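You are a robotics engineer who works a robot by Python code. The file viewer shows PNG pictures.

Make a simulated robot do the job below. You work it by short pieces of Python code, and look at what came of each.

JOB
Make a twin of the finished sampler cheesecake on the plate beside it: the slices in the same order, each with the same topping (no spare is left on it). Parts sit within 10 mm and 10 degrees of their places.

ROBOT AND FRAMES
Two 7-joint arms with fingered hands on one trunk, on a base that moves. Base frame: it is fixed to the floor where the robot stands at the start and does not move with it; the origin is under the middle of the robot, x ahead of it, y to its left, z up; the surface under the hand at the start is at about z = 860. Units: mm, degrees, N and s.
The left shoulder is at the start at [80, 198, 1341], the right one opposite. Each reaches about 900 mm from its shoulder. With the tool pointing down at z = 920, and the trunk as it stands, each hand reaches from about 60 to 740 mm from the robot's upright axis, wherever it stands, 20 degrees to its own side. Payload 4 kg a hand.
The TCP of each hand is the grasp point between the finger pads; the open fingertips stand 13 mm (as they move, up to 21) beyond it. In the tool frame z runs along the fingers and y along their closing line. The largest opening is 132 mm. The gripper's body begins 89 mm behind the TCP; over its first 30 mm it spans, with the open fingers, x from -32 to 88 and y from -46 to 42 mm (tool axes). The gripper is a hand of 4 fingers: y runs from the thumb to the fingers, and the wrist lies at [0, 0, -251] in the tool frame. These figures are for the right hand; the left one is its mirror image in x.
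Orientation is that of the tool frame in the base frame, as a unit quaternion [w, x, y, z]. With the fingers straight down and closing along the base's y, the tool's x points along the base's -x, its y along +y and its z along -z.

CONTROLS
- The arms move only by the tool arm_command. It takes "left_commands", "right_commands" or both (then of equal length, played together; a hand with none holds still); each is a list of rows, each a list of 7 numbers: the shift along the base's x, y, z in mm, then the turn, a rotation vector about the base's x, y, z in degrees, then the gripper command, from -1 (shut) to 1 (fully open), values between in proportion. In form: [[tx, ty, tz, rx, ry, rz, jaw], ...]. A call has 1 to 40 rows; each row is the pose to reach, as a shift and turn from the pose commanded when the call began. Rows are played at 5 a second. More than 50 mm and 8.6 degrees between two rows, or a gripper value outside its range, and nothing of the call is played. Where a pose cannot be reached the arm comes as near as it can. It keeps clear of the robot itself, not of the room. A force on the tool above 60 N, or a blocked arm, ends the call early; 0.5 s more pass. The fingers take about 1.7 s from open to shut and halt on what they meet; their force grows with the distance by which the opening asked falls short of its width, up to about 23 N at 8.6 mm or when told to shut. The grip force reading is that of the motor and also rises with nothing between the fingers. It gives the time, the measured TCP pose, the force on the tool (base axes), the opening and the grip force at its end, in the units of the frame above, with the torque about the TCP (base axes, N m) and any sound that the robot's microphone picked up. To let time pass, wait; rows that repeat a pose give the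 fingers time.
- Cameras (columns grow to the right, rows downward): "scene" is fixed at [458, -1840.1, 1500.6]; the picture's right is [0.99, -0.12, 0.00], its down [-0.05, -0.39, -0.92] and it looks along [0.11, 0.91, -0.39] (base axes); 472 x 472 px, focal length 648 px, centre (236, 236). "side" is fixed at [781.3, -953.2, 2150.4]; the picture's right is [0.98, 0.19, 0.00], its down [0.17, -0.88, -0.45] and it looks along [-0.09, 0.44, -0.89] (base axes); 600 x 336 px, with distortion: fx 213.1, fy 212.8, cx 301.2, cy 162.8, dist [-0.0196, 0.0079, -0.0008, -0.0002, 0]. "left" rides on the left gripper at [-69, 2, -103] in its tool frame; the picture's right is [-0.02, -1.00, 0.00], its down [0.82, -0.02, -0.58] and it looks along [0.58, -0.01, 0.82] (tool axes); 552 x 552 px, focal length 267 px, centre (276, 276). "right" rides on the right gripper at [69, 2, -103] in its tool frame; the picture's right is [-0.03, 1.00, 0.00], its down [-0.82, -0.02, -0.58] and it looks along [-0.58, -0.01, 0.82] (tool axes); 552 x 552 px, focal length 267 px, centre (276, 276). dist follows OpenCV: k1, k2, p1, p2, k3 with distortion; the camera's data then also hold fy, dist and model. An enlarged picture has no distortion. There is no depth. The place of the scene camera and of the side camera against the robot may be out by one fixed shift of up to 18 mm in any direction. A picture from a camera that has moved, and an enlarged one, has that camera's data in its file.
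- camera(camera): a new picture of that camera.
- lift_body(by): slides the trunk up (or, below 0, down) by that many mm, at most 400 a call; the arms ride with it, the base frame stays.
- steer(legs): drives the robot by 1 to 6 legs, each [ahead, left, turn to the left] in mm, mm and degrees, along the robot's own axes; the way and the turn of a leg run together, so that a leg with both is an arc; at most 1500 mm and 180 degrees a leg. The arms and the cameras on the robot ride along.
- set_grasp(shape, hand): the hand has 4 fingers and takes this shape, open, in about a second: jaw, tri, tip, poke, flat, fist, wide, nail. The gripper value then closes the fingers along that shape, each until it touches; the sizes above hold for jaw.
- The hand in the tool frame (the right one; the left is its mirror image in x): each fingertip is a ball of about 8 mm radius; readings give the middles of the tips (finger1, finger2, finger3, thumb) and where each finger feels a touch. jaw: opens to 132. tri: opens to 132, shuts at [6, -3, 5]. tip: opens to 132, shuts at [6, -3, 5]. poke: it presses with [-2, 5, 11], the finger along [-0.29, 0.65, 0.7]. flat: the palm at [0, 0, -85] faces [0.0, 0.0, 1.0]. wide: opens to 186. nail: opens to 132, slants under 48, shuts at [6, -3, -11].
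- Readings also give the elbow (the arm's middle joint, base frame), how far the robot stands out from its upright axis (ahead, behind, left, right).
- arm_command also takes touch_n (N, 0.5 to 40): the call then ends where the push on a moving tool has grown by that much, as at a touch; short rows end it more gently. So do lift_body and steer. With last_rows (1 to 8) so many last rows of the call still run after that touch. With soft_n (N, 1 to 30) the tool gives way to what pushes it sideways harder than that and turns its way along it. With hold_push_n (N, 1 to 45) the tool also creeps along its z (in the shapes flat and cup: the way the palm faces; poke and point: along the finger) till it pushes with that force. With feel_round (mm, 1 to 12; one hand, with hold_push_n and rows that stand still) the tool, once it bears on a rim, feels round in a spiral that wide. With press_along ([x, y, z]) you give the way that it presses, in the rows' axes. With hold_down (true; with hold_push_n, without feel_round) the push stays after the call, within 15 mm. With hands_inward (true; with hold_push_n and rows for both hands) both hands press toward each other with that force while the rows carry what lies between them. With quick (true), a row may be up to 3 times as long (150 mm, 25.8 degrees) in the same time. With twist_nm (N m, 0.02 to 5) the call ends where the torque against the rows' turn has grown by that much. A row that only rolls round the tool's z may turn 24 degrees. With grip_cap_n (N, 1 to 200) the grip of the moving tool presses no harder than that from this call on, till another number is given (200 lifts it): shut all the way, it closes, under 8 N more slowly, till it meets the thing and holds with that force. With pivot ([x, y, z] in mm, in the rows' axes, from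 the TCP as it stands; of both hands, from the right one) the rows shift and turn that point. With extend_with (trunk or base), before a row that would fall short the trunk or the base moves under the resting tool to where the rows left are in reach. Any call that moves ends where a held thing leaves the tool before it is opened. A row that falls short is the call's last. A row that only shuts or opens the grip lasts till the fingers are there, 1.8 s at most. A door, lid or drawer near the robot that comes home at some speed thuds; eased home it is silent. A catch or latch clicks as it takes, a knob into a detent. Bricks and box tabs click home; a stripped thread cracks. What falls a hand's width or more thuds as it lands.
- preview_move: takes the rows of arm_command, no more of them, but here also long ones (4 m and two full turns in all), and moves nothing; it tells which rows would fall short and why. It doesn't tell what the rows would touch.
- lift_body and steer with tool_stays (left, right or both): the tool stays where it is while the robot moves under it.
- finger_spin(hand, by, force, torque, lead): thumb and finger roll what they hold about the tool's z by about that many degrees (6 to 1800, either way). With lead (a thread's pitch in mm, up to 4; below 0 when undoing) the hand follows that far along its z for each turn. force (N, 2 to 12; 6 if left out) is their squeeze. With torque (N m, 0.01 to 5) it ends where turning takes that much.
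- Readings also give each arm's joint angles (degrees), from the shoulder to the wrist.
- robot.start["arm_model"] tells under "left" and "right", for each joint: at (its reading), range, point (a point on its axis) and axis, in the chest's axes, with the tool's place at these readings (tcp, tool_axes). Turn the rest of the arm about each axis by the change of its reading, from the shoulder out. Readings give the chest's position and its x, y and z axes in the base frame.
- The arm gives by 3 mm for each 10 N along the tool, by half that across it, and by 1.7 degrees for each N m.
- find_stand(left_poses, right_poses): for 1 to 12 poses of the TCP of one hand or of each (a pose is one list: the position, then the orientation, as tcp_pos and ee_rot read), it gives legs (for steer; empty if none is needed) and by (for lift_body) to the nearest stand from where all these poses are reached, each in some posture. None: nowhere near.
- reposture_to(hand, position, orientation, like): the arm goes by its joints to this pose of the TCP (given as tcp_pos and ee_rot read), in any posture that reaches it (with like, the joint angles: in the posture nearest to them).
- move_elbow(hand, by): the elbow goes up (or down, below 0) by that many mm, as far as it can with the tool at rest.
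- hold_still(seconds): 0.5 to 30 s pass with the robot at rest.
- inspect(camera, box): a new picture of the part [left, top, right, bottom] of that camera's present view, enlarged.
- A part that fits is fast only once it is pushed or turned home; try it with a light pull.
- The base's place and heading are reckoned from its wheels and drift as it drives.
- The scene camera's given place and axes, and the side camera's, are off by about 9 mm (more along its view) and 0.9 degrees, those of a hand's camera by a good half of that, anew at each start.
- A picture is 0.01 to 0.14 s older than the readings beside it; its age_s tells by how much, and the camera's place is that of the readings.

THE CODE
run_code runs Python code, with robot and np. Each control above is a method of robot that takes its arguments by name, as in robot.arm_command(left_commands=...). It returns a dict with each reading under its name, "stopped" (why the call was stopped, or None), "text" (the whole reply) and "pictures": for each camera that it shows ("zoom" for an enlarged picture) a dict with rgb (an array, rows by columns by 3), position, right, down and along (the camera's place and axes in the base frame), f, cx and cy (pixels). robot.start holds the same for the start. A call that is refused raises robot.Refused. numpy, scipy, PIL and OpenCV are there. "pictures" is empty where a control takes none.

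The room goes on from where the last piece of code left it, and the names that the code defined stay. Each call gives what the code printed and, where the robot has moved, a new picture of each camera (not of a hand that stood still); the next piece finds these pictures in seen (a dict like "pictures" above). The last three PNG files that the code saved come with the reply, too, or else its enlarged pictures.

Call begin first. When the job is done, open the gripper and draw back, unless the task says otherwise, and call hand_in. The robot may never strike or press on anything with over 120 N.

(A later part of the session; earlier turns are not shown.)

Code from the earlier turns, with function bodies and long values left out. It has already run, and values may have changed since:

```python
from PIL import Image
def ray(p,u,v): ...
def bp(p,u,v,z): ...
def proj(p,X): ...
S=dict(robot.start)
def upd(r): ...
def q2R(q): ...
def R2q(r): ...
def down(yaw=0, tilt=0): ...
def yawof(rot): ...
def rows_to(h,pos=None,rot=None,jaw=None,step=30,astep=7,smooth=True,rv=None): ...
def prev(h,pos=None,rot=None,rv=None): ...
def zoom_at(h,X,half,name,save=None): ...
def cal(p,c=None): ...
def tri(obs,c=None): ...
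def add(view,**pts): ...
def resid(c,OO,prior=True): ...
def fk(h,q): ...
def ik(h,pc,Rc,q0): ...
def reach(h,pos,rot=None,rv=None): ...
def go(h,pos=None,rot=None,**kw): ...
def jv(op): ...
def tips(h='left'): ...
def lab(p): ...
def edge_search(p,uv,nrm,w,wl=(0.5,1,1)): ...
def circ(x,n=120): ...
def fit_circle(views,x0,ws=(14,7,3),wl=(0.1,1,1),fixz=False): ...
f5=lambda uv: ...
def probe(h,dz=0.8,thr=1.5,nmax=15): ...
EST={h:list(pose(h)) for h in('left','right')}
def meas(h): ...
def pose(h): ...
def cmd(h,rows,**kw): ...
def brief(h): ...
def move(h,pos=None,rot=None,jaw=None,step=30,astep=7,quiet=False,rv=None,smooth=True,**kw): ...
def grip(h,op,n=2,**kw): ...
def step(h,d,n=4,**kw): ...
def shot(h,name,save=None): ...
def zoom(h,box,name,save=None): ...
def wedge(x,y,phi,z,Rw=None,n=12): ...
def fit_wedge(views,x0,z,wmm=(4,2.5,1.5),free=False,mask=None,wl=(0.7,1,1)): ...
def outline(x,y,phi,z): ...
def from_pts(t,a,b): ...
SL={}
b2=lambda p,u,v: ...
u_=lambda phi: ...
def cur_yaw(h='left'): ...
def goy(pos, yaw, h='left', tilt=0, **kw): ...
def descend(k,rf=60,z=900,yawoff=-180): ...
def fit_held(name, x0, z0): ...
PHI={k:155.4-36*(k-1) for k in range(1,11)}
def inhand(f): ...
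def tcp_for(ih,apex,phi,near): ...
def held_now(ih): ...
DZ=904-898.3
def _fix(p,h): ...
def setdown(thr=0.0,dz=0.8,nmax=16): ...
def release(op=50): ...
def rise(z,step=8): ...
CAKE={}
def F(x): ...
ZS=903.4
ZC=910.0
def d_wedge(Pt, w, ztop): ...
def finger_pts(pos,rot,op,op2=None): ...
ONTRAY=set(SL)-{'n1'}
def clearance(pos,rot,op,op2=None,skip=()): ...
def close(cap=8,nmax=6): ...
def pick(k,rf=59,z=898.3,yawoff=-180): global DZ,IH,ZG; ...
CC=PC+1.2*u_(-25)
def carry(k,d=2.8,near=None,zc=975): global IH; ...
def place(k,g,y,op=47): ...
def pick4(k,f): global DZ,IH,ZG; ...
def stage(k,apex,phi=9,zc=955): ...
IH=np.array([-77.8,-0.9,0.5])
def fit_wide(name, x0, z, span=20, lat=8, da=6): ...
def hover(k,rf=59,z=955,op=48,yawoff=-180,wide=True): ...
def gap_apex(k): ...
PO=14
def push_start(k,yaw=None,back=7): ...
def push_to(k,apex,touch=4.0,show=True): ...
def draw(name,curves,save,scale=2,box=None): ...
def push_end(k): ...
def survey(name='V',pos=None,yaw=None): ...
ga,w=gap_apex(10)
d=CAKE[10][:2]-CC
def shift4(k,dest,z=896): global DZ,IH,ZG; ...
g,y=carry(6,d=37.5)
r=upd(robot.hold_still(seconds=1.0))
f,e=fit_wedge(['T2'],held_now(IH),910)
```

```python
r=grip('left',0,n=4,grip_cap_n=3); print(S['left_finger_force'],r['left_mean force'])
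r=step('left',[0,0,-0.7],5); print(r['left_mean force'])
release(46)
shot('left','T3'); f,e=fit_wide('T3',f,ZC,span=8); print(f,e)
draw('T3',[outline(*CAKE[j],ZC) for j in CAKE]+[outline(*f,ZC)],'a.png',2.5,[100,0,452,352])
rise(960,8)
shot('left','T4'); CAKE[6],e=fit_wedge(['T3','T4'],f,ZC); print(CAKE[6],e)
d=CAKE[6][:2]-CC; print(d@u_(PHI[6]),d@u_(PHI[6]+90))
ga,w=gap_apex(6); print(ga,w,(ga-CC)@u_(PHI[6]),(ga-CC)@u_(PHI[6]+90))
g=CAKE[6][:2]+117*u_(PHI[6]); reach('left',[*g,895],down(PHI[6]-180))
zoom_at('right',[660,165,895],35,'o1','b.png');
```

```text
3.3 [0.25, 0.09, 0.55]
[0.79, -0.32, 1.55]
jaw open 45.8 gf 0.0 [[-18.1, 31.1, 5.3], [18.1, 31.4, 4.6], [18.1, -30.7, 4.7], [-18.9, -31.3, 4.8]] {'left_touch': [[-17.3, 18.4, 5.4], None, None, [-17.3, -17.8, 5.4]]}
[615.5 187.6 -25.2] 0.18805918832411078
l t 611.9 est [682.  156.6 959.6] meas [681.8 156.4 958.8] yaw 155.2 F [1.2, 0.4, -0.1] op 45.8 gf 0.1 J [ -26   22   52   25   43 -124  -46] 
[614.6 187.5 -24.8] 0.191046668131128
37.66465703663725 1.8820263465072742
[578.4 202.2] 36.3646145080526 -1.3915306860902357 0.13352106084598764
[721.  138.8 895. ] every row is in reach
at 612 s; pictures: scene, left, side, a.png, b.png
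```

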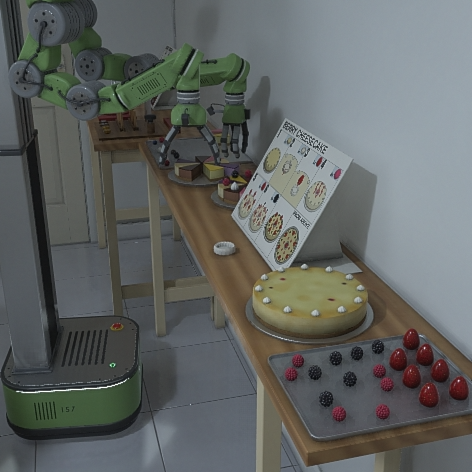

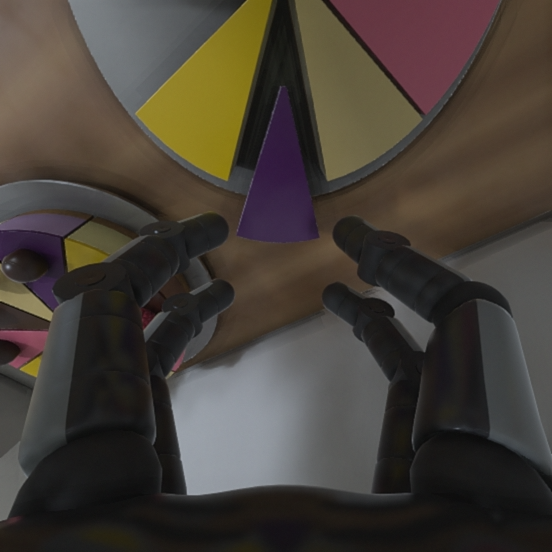

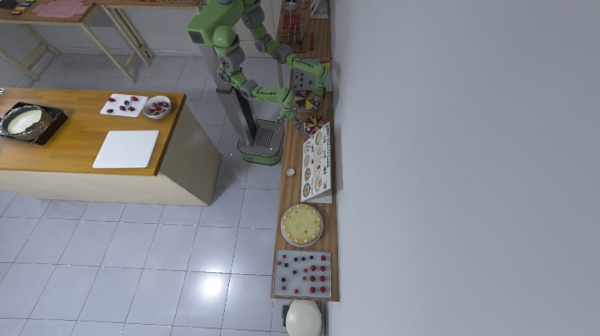

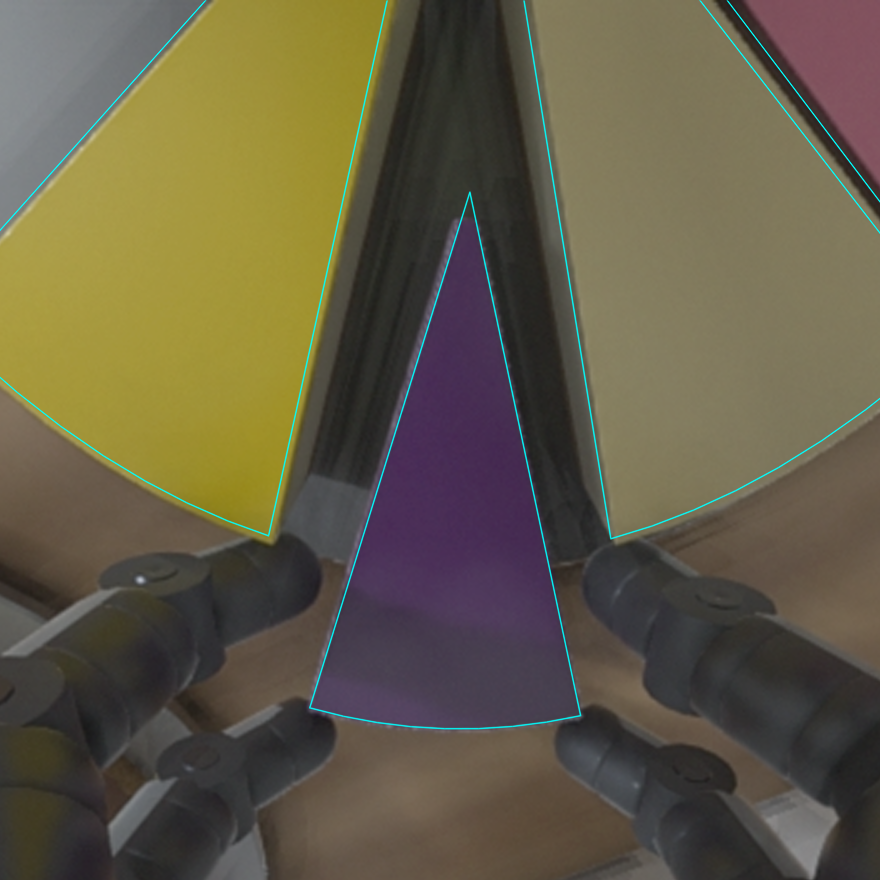

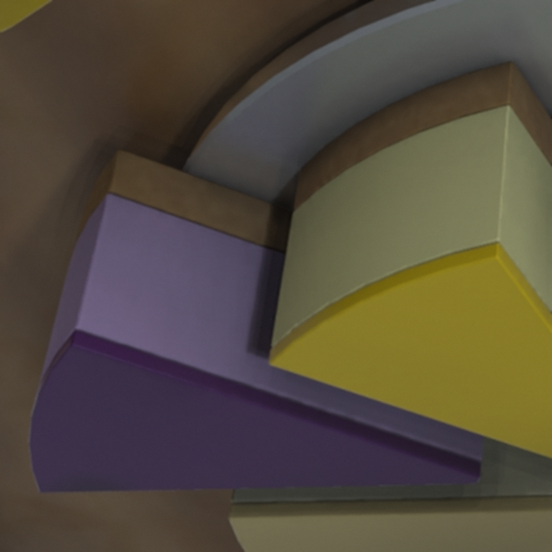

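```python
push_start(6)
push_to(6,CC+12*u_(PHI[6])+0.5*u_(PHI[6]+90),show=False)
push_to(6,CC+3.0*u_(PHI[6])+0.3*u_(PHI[6]+90),show=False)
push_end(6)
survey()
Image.open('a.png').save('b.png')
goy([630,560,985],-171,jaw=jv(50))
SL['f4']=[624.3,609.3,8.8]; SL['f5']=[612.3,682,8.8]
f=hover('f4',rf=32,op=52)
```

```text
clear {6: [6.9, 6.9, 42.6, 42.6]}
l t 618.0 est [721.  137.7 894.9] meas [721.4 136.3 894.8] yaw 155.1 F [0.7, -0.5, -0.5] op 14.1 gf 0.1 J [ -26   44   23   19   33 -104  -57] 
l t 621.8 est [690.4 150.6 895. ] meas [689.6 149.4 895. ] yaw 155.4 F [1.0, 1.1, -0.1] op 14.1 gf 0.1 J [ -26   28   38   25   36 -111  -53] 
[0.18, 0.29, -0.09] None
est [590.3 196.3 -24.6] fit [590.5 196.8 -24.3] 0.13498215052382034
l t 623.7 est [682.4 155.1 895. ] meas [682.4 155.9 895. ] yaw 155.4 F [0.0, -0.2, -0.2] op 14.1 gf 0.1 J [ -26   24   41   26   37 -113  -52] 
[0.4, -0.36, 0.53] None
est [582.4 201.  -24.6] fit [582.7 201.1 -24.4] 0.25794501394277325
l t 627.5 est [691.9 151.  965.2] meas [692.3 151.2 965.8] yaw 155.3 F [-0.3, 0.3, 0.6] op 14.1 gf 0.0 J [ -26   26   50   23   43 -123  -46] 
l t 629.2 est [ 602.2  191.  1000.2] meas [ 601.9  191.  1000.8] yaw 155.3 F [-0.6, 0.8, -0.2] op 109.7 gf 0.0 J [ -26   -6   82   34   54 -140  -34] 
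1 [578.  201.6 154.8] [578.6 200.  154.8] rad 0.2 lat 1.7 dphi -0.6 e 0.19
3 [579.2 204.8  83.5] [579.4 203.4  82.4] rad 1.8 lat 0.4 dphi -1.0 e 0.27
4 [581.4 203.3  47.4] [580.6 202.5  47.2] rad 1.4 lat -0.0 dphi -0.2 e 0.13
5 [582.3 201.7  11.4] [581.6 200.8  11.4] rad 1.9 lat -1.1 dphi 0.0 e 0.16
6 [582.4 201.  -24.6] [581.3 200.2 -24.8] rad 2.1 lat -0.5 dphi -0.2 e 0.42
7 [582.1 198.7 -61. ] [582.  197.8 -60.9] rad 4.4 lat 0.3 dphi -0.3 e 0.22
9 [ 577.   199.7 -132.8] [ 576.5  199.1 -132.7] rad 3.8 lat -0.7 dphi -0.1 e 0.11
10 [ 576.4  200.9 -168.6] [ 576.3  199.4 -168.6] rad 3.6 lat 1.4 dphi -0.0 e 0.13
l t 633.9 est [629.7 559.9 984.8] meas [629.1 559.6 984.3] yaw -171.0 F [-1.1, -0.6, -0.6] op 50.7 gf 0.1 J [  21   -2   76   34   53 -138  -49] 
l t 636.1 est [673.5 617.1 954.6] meas [673.  617.5 953.7] yaw -171.1 F [-0.3, -0.4, 0.7] op 52.7 gf 0.0 J [  25   18   55   29   45 -127  -61] 
f4 was [624.3 609.3   8.8] now [624.9 609.7   8.2] 0.05983956592755879
clear {'f5': [84.2, 12.3, 74.7, 2.6], 'f4': [14.5, 14.5, 3.3, 3.3]} {}
at 636 s; pictures: scene, left, side, b.png, a.png
```

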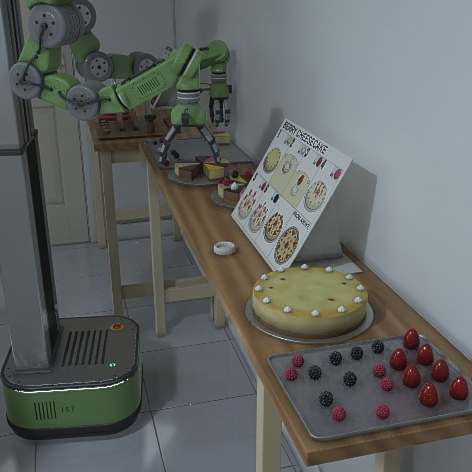

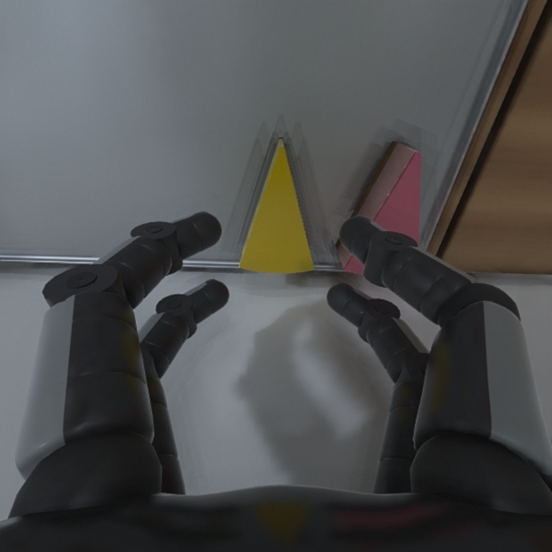

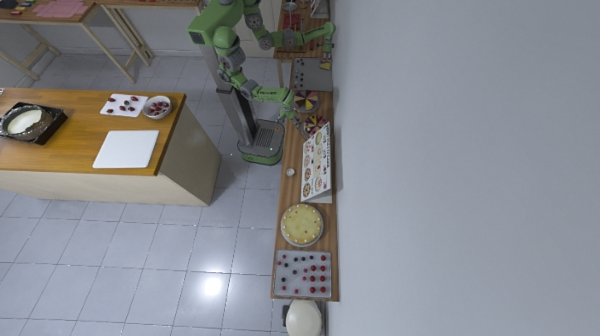

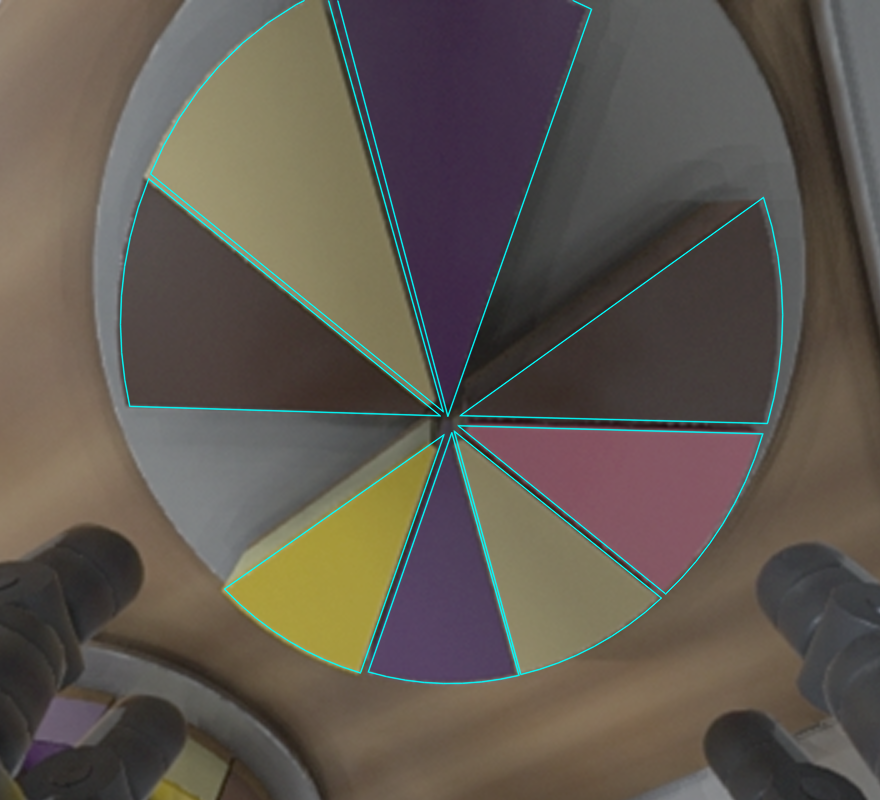

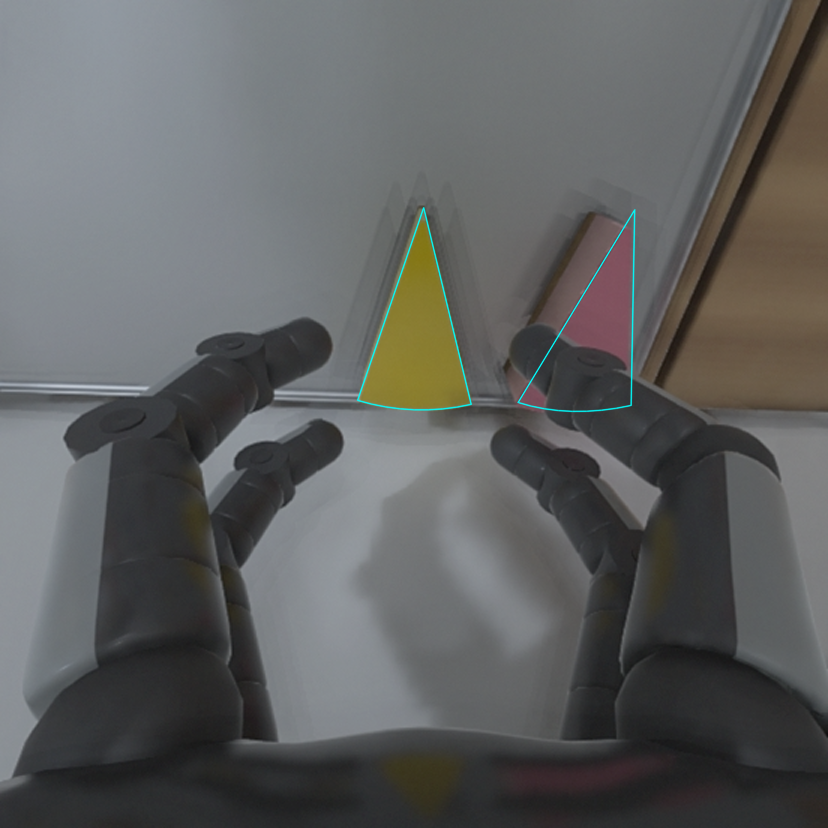

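```python
def shift4(k,dest,z=896,rf=32):
    global IH,DZ,ZG
    f=descend(k,rf,z); assert not S['stopped']
    assert close(9)
    ZG=pose('left')[0][2]; DZ=ZS-ZG
    t0=np.array(S['left_fingertips'])[:,1]
    shot('left','G'); f0,e=fit_wedge(['G'],SL[k],ZS); IH=inhand(f0)
    rise(ZG+4.5,1.5)
    r=upd(robot.hold_still(seconds=0.8)); t1=np.array(S['left_fingertips'])[:,1]; print(t0,t1,r['left_mean force'])
    if np.abs(t1-t0).sum()>8: raise RuntimeError('slipped')
    g,y=tcp_for(IH,dest,9,-171)
    goy([*g,ZG+4.5],y,step=8); print(np.array(S['left_fingertips'])[:,1])
    goy([*g,ZG+1.5],y,step=1.5,quiet=True)
    setdown(0.2,nmax=7)
    SL[k]=held_now(IH)
    release(54)
    rise(950,10)
    shot('left','H'); f,e=fit_wide('H',SL[k],ZS); print(np.array(SL[k]),f,e); SL[k]=list(f)
grip('left',50)
shift4('f4',[570,500],z=898.3,rf=30)
f=hover('f5',rf=32,op=54,z=950)
```

```text
l t 639.9 est [672.6 616.9 898.1] meas [673.1 617.6 897.8] yaw -171.9 F [-0.3, -0.6, -0.1] op 50.7 gf 0.1 J [  25   19   46   30   39 -117  -68] 
f4 was [624.9 609.7   8.2] now [623.9 609.4   8.7] 0.10200663271566088
closed 25.0 8.8 [16.2, 27.5, -27.1, -15.1] [[-16.5, 10.6, 4.9], [20.1, 21.9, 5.1], [20.0, -22.2, 5.1], [-16.9, -10.0, 5.1]] [-0.61, 0.38, 0.08]
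l t 643.9 est [672.5 616.8 902.5] meas [672.  616.4 902.4] yaw -171.9 F [-1.0, -0.1, -0.8] op 25.0 gf 9.3 J [  25   18   47   30   40 -118  -67] 
[ 16.2  27.5 -27.1 -15.1] [ 16.2  27.5 -27.1 -15.1] [0.04, -0.23, -0.73]
l t 648.7 est [617.6 507.6 902.9] meas [617.1 506.9 903.8] yaw -170.8 F [0.1, -0.1, -0.5] op 25.0 gf 9.2 J [  15  -10   69   42   44 -126  -51] 
[ 16.2  27.5 -27.1 -15.1]
898.9:-1.2  898.4:-0.9  898.0:-1.1  897.6:0.3  
jaw open 53.9 gf 0.1 [[-18.1, 34.5, 5.1], [18.3, 33.8, 5.2], [17.9, -34.7, 5.0], [-18.9, -35.4, 6.0]] {'left_touch': [[-17.1, 9.9, 5.2], [20.4, 21.5, 4.9], [19.7, -22.1, 4.7], [-17.5, -10.2, 5.4]]}
l t 659.2 est [617.5 508.  949.6] meas [617.5 508.2 948.8] yaw -170.4 F [0.6, 0.0, 0.5] op 53.9 gf 0.0 J [  15  -11   76   41   50 -135  -45] 
[569.7 499.8   9.3] [569.6 499.5   9.3] 0.13107358625330773
l t 661.8 est [661.8 689.7 949.9] meas [662.  689.9 949.5] yaw -171.3 F [-0.8, 0.1, -0.2] op 53.9 gf 0.1 J [  32   27   46   26   43 -123  -71] 
f5 was [612.3 682.    8.8] now [612.9 682.1   9. ] 0.0479038376676614
clear {'f5': [15.4, 15.4, 4.3, 4.3]} {}
at 662 s; pictures: scene, left, side, a.png
```

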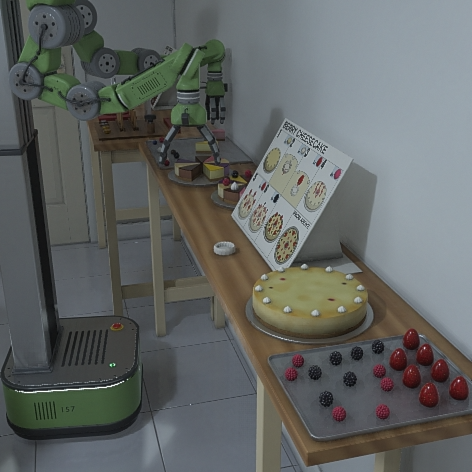

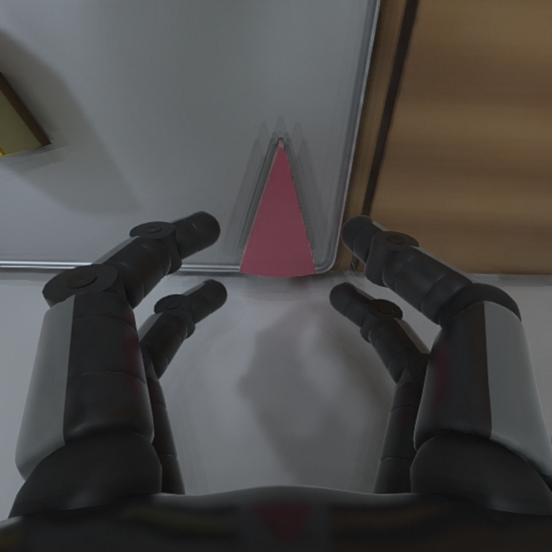

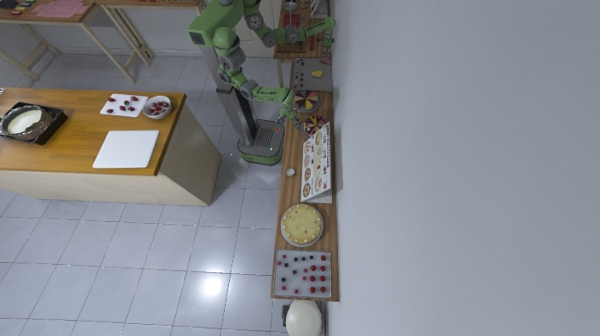

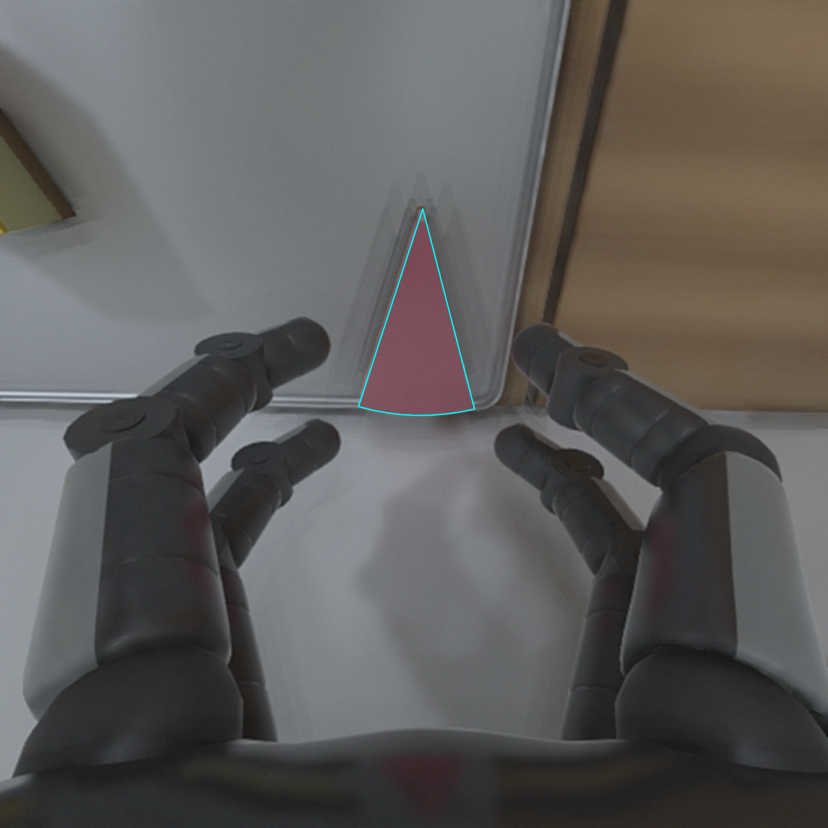

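```python
shift4('f5',[553,620],z=897)
f=hover('f5',z=950)
def pick(k,rf=59,z=893.5,yawoff=-180,cap=10):
    global IH,DZ,ZG
    f=descend(k,rf,z,yawoff)
    if S['stopped']: raise RuntimeError('touched on the way down')
    assert close(cap)
    ZG=pose('left')[0][2]; DZ=ZS-ZG
    shot('left','G'); f0,e=fit_wedge(['G'],f,ZS)
    rise(ZG+15,3)
    r=upd(robot.hold_still(seconds=1.5)); 
    shot('left','G2'); f1,e=fit_wedge(['G2'],f0,pose('left')[0][2]+DZ); IH=inhand(f1); print('lifted',f0,f1,e,IH,r['left_mean force'])
    Image.fromarray(np.hstack([draw('G',[outline(*f0,ZS)],None,1.5,[100,0,452,352]),draw('G2',[outline(*f1,pose('left')[0][2]+DZ)],None,1.5,[100,0,452,352])])).save('a.png')
    assert r['left_mean force'][2]<-0.35 and e<0.45
    ONTRAY.discard(k)
pick('f5')
```

```text
l t 664.7 est [662.9 689.4 897.4] meas [664.4 688.3 898.4] yaw -171.0 F [0.2, 0.6, 0.2] op 53.9 gf 0.0 J [  32   28   37   27   38 -114  -76] 
f5 was [612.9 682.1   9. ] now [613.3 682.5   8.7] 0.07911420859254387
closed 25.7 9.2 [16.3, 26.7, -27.7, -15.3] [[-16.8, 10.7, 5.0], [20.4, 21.6, 5.7], [20.1, -23.2, 4.7], [-17.3, -10.1, 5.7]] [0.25, 0.07, -0.14]
l t 669.1 est [662.9 689.7 902. ] meas [662.3 690.9 901.9] yaw -170.9 F [-0.2, 0.2, 0.0] op 25.7 gf 8.8 J [  32   28   38   27   38 -114  -75] 
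[ 16.3  26.7 -27.7 -15.3] [ 16.3  26.7 -27.7 -15.3] [0.18, -0.12, -0.58]
l t 672.8 est [600.9 627.8 901.6] meas [600.7 628.1 900.6] yaw -171.7 F [1.0, -0.7, -1.0] op 25.7 gf 8.8 J [  30    0   60   41   44 -125  -68] 
[ 16.3  26.7 -27.7 -15.3]
899.0:-0.7  897.9:-0.9  897.4:-0.7  897.0:-0.4  896.6:1.5  
jaw open 53.8 gf 0.0 [[-17.9, 35.2, 5.3], [18.2, 35.0, 5.2], [17.7, -34.6, 5.4], [-17.2, -34.6, 5.0]] {'left_touch': [[-17.4, 10.8, 4.7], [19.9, 22.1, 4.4], [20.0, -23.4, 5.0], [-17.0, -9.8, 5.3]]}
l t 685.7 est [600.5 627.1 949.3] meas [600.1 627.3 947.7] yaw -171.8 F [-0.1, 0.2, -0.6] op 53.8 gf 0.0 J [  30   -1   67   40   50 -135  -61] 
[552.7 619.3   9. ] [552.6 618.8   9.2] 0.14810337996896872
Traceback (most recent call last):
  File "code64", line 3, in <module>
    f=hover('f5',z=950)
  File "code48", line 8, in hover
    goy([*g,max(z,pose('left')[0][2])],yaw,jaw=jv(op),quiet=True)
    ~~~^^^^^^^^^^^^^^^^^^^^^^^^^^^^^^^^^^^^^^^^^^^^^^^^^^^^^^^^^^
  File "code22", line 16, in goy
    r=go(h,pos,down(yaw,tilt),**kw); YAW[h]=yaw; return r
  File "code12", line 4, in go
    if pos is not None and not r['stopped'] and np.linalg.norm(pose(h)[0]-np.array(pos))>4: raise RuntimeError('fell short '+str(pose(h)[0]))
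                                                                                            ^^^^^^^^^^^^^^^^^^^^^^^^^^^^^^^^^^^^^^^^^^^^^^^^^
RuntimeError: fell short [631.8 631.7 947.2]
at 686 s; pictures: scene, left, side, a.png
```

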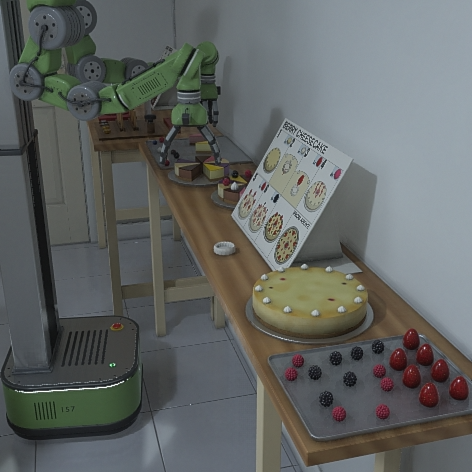

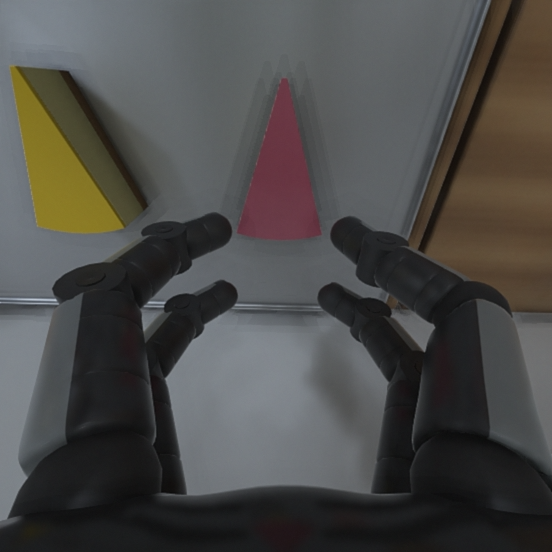

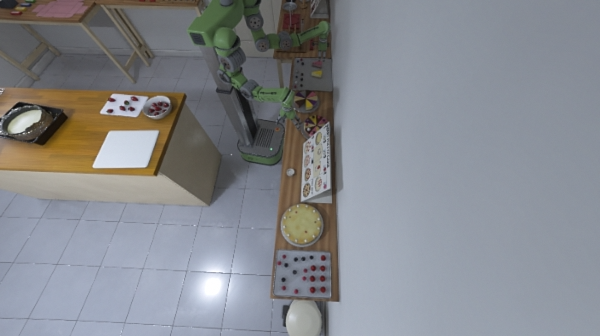

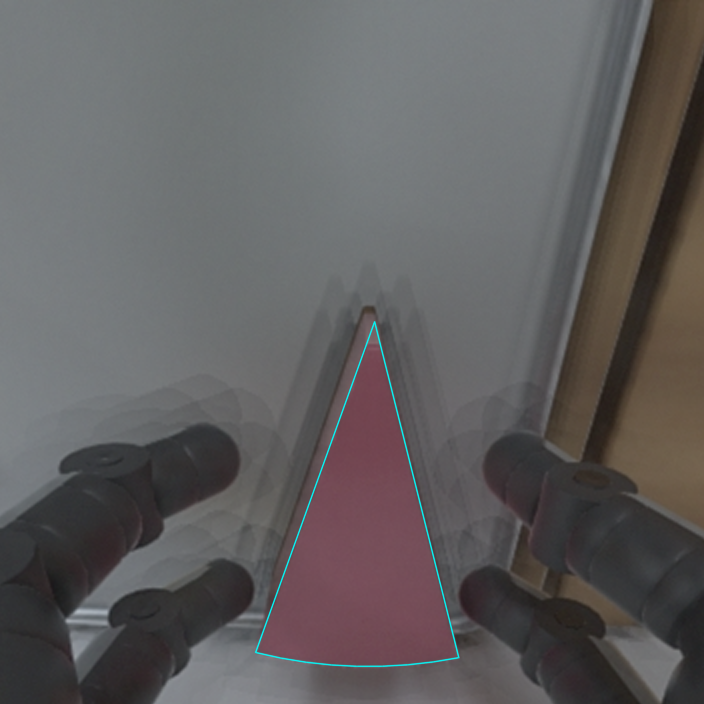

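```python
r=step('left',[0,0,0],4); brief('left'); EST['left'][0]=meas('left')[0]
for i in range(2): r=step('left',[0,0,1],4); brief('left')
f=hover('f5',z=950); grip('left',48,n=3); tips()
def pick(k,rf=59,z=893.5,yawoff=-180,cap=10):
    global IH,DZ,ZG
    f=descend(k,rf,z,yawoff)
    if S['stopped']: raise RuntimeError('touched on the way down')
    assert close(cap)
    ZG=pose('left')[0][2]; DZ=ZS-ZG
    shot('left','G'); f0,e=fit_wedge(['G'],f,ZS)
    rise(ZG+15,3)
    r=upd(robot.hold_still(seconds=1.5)); 
    shot('left','G2'); f1,e=fit_wedge(['G2'],f0,pose('left')[0][2]+DZ); IH=inhand(f1); print('lifted',f0,f1,e,IH,r['left_mean force'])
    Image.fromarray(np.hstack([draw('G',[outline(*f0,ZS)],None,1.5,[100,0,452,352]),draw('G2',[outline(*f1,pose('left')[0][2]+DZ)],None,1.5,[100,0,452,352])])).save('a.png')
    assert r['left_mean force'][2]<-0.35 and e<0.45
    ONTRAY.discard(k)
pick('f5')
```

```text
l t 687.2 est [631.5 631.7 947.4] meas [629.3 631.7 949.5] yaw -170.8 F [-0.4, -0.2, 0.2] op 47.8 gf 0.1 J [  28    8   62   35   48 -132  -61] 
l t 688.1 est [629.5 631.7 950.2] meas [629.9 631.6 949.5] yaw -170.8 F [0.0, -0.8, 0.8] op 47.8 gf 0.0 J [  29    8   62   35   48 -132  -61] 
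l t 689.0 est [629.3 631.5 951.1] meas [628.8 631.  951. ] yaw -170.9 F [-0.6, 0.3, -0.4] op 47.8 gf 0.1 J [  28    8   62   35   49 -132  -61] 
l t 690.1 est [628.4 630.8 950.1] meas [627.7 630.  950.4] yaw -170.8 F [0.4, -0.6, -1.0] op 47.8 gf 0.0 J [  28    7   62   35   48 -132  -61] 
f5 was [552.6 618.8   9.2] now [552.6 619.1   9.4] 0.096065387475642
clear {'f5': [4.2, 4.2, 7.1, 7.1]} {}
jaw open 47.8 gf 0.1 [[-17.9, 31.7, 4.7], [17.9, 32.1, 5.1], [17.5, -32.4, 5.1], [-18.4, -32.0, 4.7]] {'left_touch': [[-17.4, 10.8, 4.7], [19.9, 22.1, 4.4], [20.0, -23.4, 5.0], [-17.0, -9.8, 5.3]]}
l t 693.7 est [629.1 631.4 893.8] meas [630.2 630.8 894.5] yaw -170.6 F [-0.1, 0.0, -0.4] op 47.8 gf 0.0 J [  29    8   54   36   42 -122  -67] 
f5 was [552.6 619.1   9.4] now [552.5 619.2   9.1] 0.11276976790020275
closed 23.2 9.8 [23.9, 6.1, -5.1, -24.5] [[-17.3, 19.7, 4.8], None, None, [-16.8, -19.0, 4.6]] [-0.24, -0.25, -0.17]
l t 700.7 est [629.6 631.2 909. ] meas [629.6 631.3 908.8] yaw -170.5 F [0.3, 0.8, -0.8] op 23.2 gf 9.7 J [  29    8   56   36   44 -124  -66] 
lifted [554.1 619.1   9.1] [554.2 619.1   9.1] 0.09232232465851335 [ 76.3  -0.5 179.7] [0.12, 0.15, -1.01]
at 702 s; pictures: scene, left, side, a.png
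```

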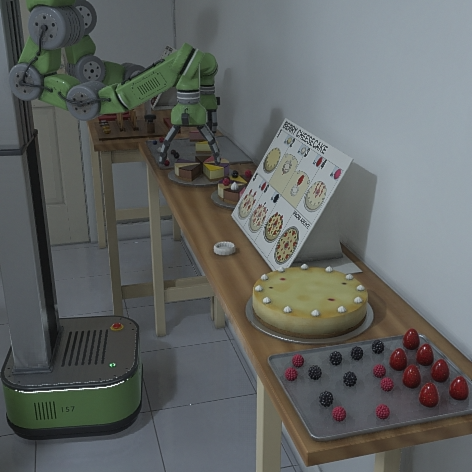

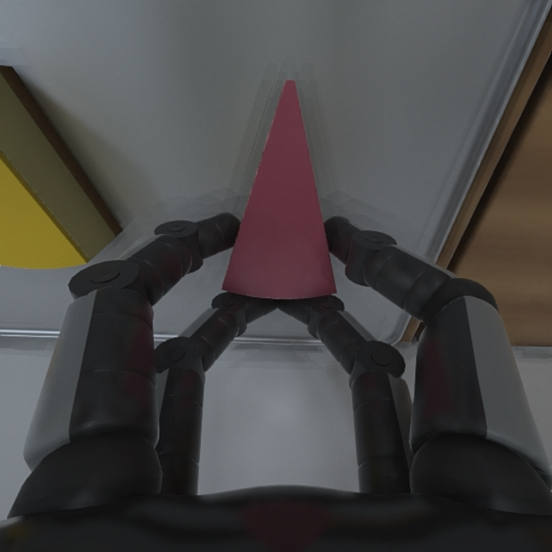

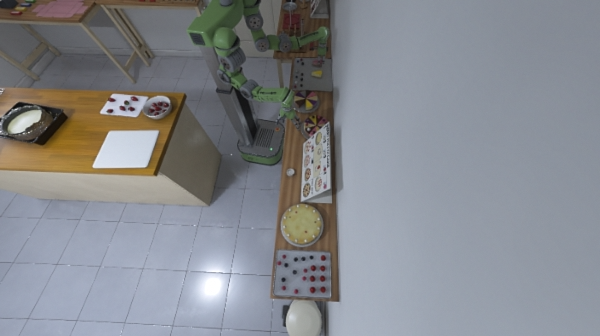

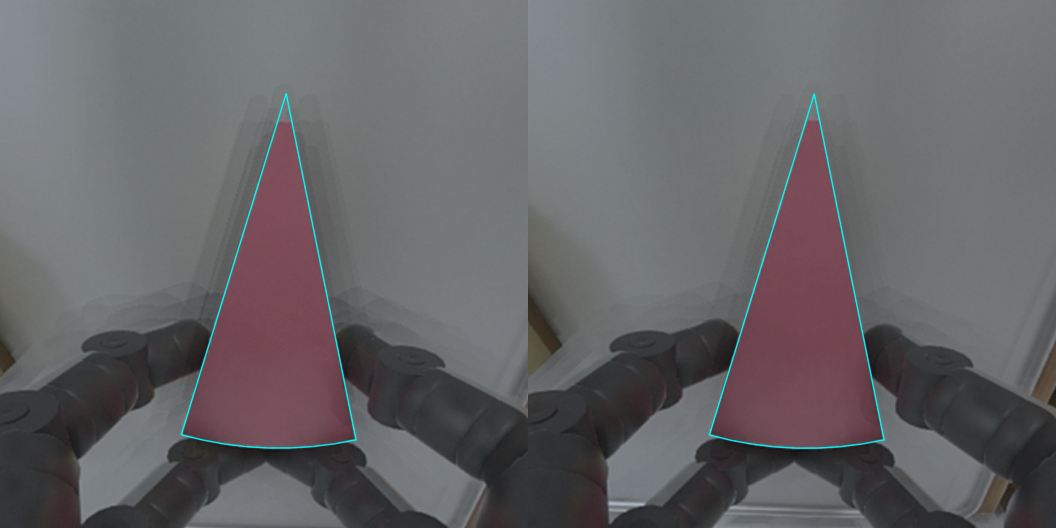

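```python
g,y=carry(8,d=37.5)
place(8,g,y,op=46)
d=CAKE[8][:2]-CC; print(d@u_(PHI[8]),d@u_(PHI[8]+90))
ga,w=gap_apex(8); print(ga,w,(ga-CC)@u_(PHI[8]),(ga-CC)@u_(PHI[8]+90))
g=CAKE[8][:2]+117*u_(PHI[8]); reach('left',[*g,895],down(PHI[8]-180))
```

```text
l t 703.9 est [629.2 631.2 974.9] meas [628.4 631.2 974.7] yaw -170.5 F [-0.3, 0.0, -1.8] op 23.2 gf 9.9 J [  29    8   67   32   51 -136  -58] 
l t 712.8 est [566.3  88.9 975. ] meas [566.1  89.9 975.1] yaw 83.8 F [0.4, 0.6, -1.1] op 22.5 gf 10.6 J [ -39    4   67   40   56 -142  -91] 
inhand [ 76.3  -0.5 179.7] [ 73.9  -0.7 179.7] 0.0766552730529507
  1 [578.  201.6 154.8] (array([578. , 201.6, 154.8]), 0.0)
  5 [582.3 201.7  11.4] (array([582.3, 201.7,  11.4]), 0.0)
  3 [579.2 204.8  83.5] (array([579.2, 204.8,  83.5]), 0.0)
  7 [582.1 198.7 -61. ] (array([582.9, 197.9, -60.9]), 0.1761451186247625)
  9 [ 577.   199.7 -132.8] (array([ 577.2,  199.3, -132.8]), 0.1685576757796085)
  4 [581.4 203.3  47.4] (array([581.4, 203.3,  47.4]), 0.0)
  10 [ 576.4  200.9 -168.6] (array([ 576.6,  199.7, -168.3]), 0.026455777489994912)
  6 [582.4 201.  -24.6] (array([582.3, 198.8, -25.1]), 0.06914993516858399)
clear {7: [52.7, 1.8, 67.9, 37.5], 9: [3.0, 52.1, 38.5, 67.8]}
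l t 718.6 est [566.2  91.3 903.3] meas [566.   92.3 903.1] yaw 83.6 F [0.4, -0.4, -0.1] op 22.4 gf 10.0 J [ -39    4   55   45   47 -129 -101] 
902.2:-0.0  901.3:0.4  
jaw open 45.9 gf 0.0 [[-17.9, 30.7, 5.7], [18.5, 31.3, 4.9], [18.4, -30.9, 5.0], [-18.4, -30.3, 4.4]] {'left_touch': [[-17.1, 18.0, 5.0], None, None, [-17.2, -18.7, 5.0]]}
released [574.9 165.2 -96.7] 0.16451593553303218
l t 726.4 est [565.6  91.5 959.9] meas [565.2  90.6 959.7] yaw 83.5 F [0.6, 0.0, 0.4] op 45.9 gf 0.1 J [ -39    3   65   41   54 -140  -94] 
8 [574.9 165.4 -96.7] 0.17923207061126728
36.38757133380445 -0.5097229132635865
[580.5 207.1] 35.79223824606535 -5.707877128791722 0.24453647824211097
[561.4  49.2 895. ] every row is in reach
at 726 s; pictures: scene, left, side, a.png
```

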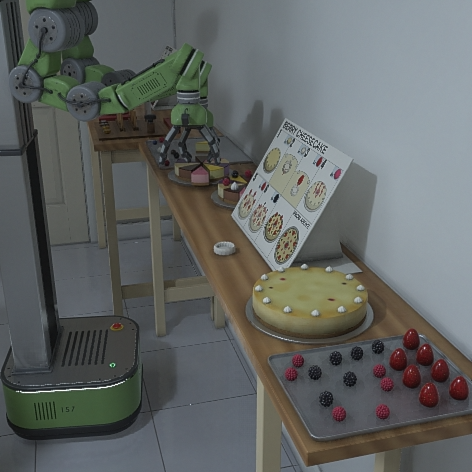

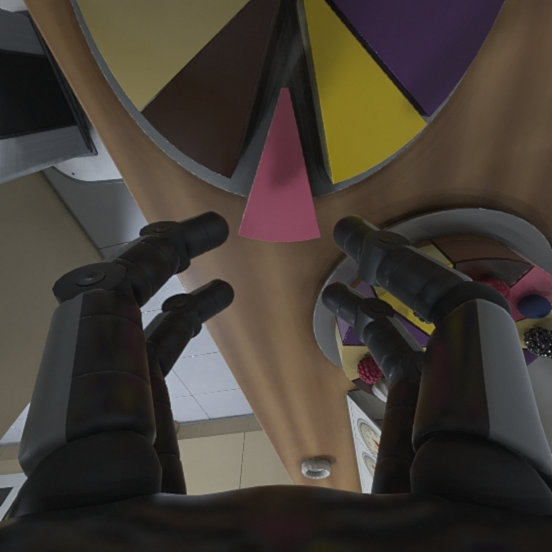

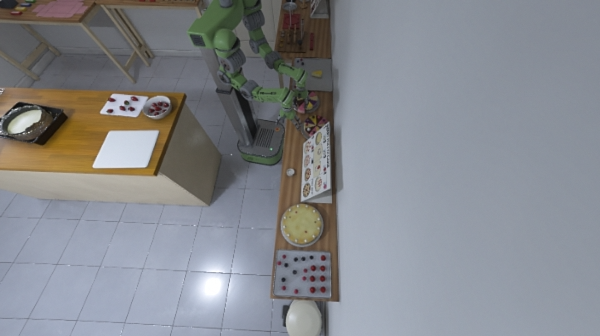

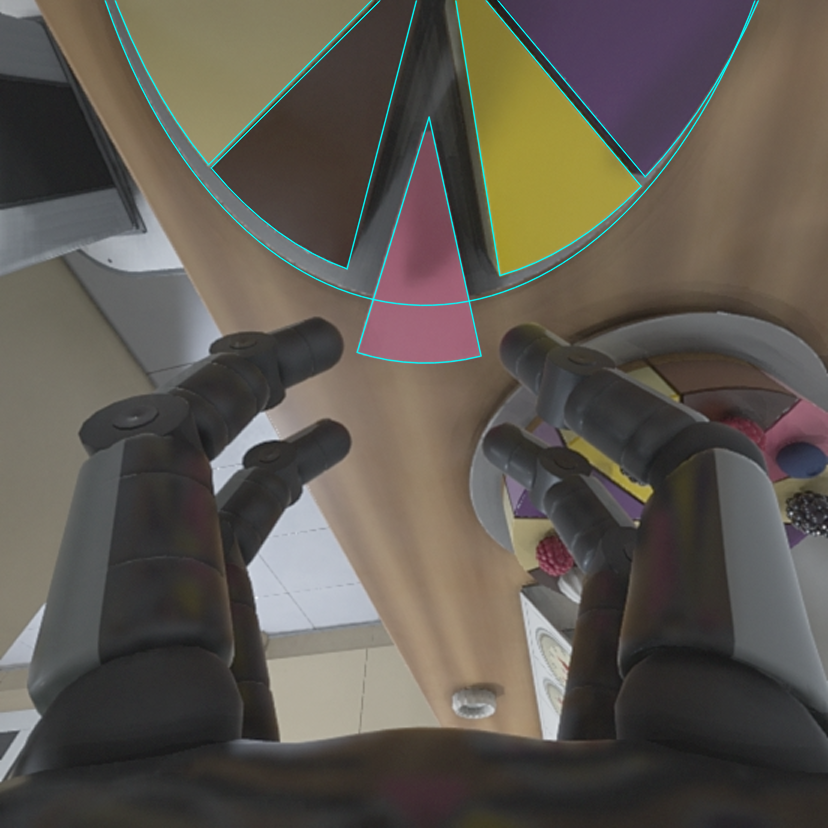

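```python
push_start(8)
push_to(8,CC+12*u_(PHI[8]),show=False)
push_to(8,CC+3.0*u_(PHI[8]),show=False)
push_end(8)
survey()
Image.open('a.png').save('b.png')
goy([630,480,985],-171,jaw=jv(48))
f=hover('f4',z=950); grip('left',48,n=2)
pick('f4')
```

```text
clear {8: [6.9, 6.9, 42.6, 42.6]}
l t 732.5 est [561.5  49.7 894.9] meas [562.2  50.8 894.5] yaw 83.3 F [-0.4, -0.2, 0.2] op 13.9 gf 0.1 J [ -43   12   49   39   44 -124 -100] 
l t 736.1 est [565.5  80.5 895.1] meas [565.4  80.8 895.2] yaw 83.4 F [0.3, 0.0, 0.1] op 13.9 gf 0.0 J [ -40    6   53   42   45 -126 -102] 
[0.17, -0.13, -0.01] None
est [578.1 189.7 -96.6] fit [577.2 189.8 -96. ] 0.13601893065317452
l t 738.3 est [566.4  89.2 895.1] meas [566.   89.  895.5] yaw 83.4 F [-0.2, -0.6, 0.2] op 13.9 gf 0.0 J [ -39    4   54   43   45 -127 -102] 
[-0.07, -0.63, 0.22] None
est [579.  198.4 -96.6] fit [579.2 198.1 -96.5] 0.21546967515125037
l t 742.4 est [565.3  79.5 965. ] meas [565.9  79.4 964.9] yaw 83.4 F [-0.1, -0.7, 0.1] op 13.9 gf 0.1 J [ -40    6   64   39   54 -140  -92] 
l t 744.0 est [ 576.6  177.2 1000. ] meas [ 576.4  178.6 1000. ] yaw 83.4 F [-0.3, 0.2, 0.4] op 110.6 gf 0.0 J [ -29   -8   81   41   62 -150  -96] 
1 [578.  201.6 154.8] [577.6 201.8 154.8] rad 1.9 lat 0.5 dphi -0.6 e 0.25
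3 [579.2 204.8  83.5] [579.3 201.7  83.3] rad 0.2 lat 0.2 dphi -0.1 e 0.07
4 [581.4 203.3  47.4] [580.6 203.9  47.3] rad 2.5 lat 0.9 dphi -0.1 e 0.20
5 [582.3 201.7  11.4] [581.9 202.1  11.5] rad 2.4 lat 0.1 dphi 0.1 e 0.22
6 [582.4 201.  -24.6] [581.7 201.4 -24.7] rad 2.0 lat 0.8 dphi -0.1 e 0.33
7 [582.1 198.7 -61. ] [581.9 198.8 -60.8] rad 3.5 lat 0.7 dphi -0.2 e 0.25
8 [579.  198.4 -96.6] [578.5 198.9 -96.6] rad 2.7 lat -0.8 dphi 0.0 e 0.11
9 [ 577.   199.7 -132.8] [ 576.9  200.  -133.1] rad 2.9 lat -0.9 dphi -0.5 e 0.31
10 [ 576.4  200.9 -168.6] [ 576.1  200.5 -168.6] rad 3.6 lat 0.3 dphi -0.0 e 0.13
l t 749.1 est [630.2 480.2 985.3] meas [630.8 480.6 985.9] yaw -171.0 F [-0.8, -0.3, -0.1] op 48.4 gf 0.1 J [  11   -9   86   32   54 -141  -38] 
l t 751.5 est [645.4 511.5 950.3] meas [645.  510.6 951. ] yaw -170.7 F [0.2, 0.5, -0.3] op 48.4 gf 0.0 J [  14   -2   75   33   49 -133  -46] 
f4 was [569.6 499.5   9.3] now [570.2 500.2   9.3] 0.10373062490903541
clear {'f4': [4.2, 4.2, 7.1, 7.1]} {}
l t 755.0 est [646.2 512.6 893.7] meas [646.1 512.4 894.2] yaw -170.7 F [-0.3, -1.2, -0.2] op 48.4 gf 0.1 J [  14   -2   65   36   43 -123  -52] 
f4 was [570.2 500.2   9.3] now [570.8 500.2   9.4] 0.09197010941617192
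closed 20.8 10.0 [23.8, 5.2, -4.6, -24.8] [[-16.5, 19.0, 5.2], None, None, [-16.9, -20.0, 5.6]] [-0.07, 0.21, -0.25]
l t 760.3 est [646.3 512.5 908.9] meas [646.6 512.3 908.9] yaw -170.6 F [-0.2, 0.7, -0.7] op 20.8 gf 10.1 J [  15   -2   68   35   44 -126  -51] 
lifted [571.8 500.4   9.6] [571.9 500.3   9.6] 0.20241989143190975 [ 75.4  -0.  180.2] [-0.03, -0.02, -0.9]
at 762 s; pictures: scene, left, side, b.png, a.png
```

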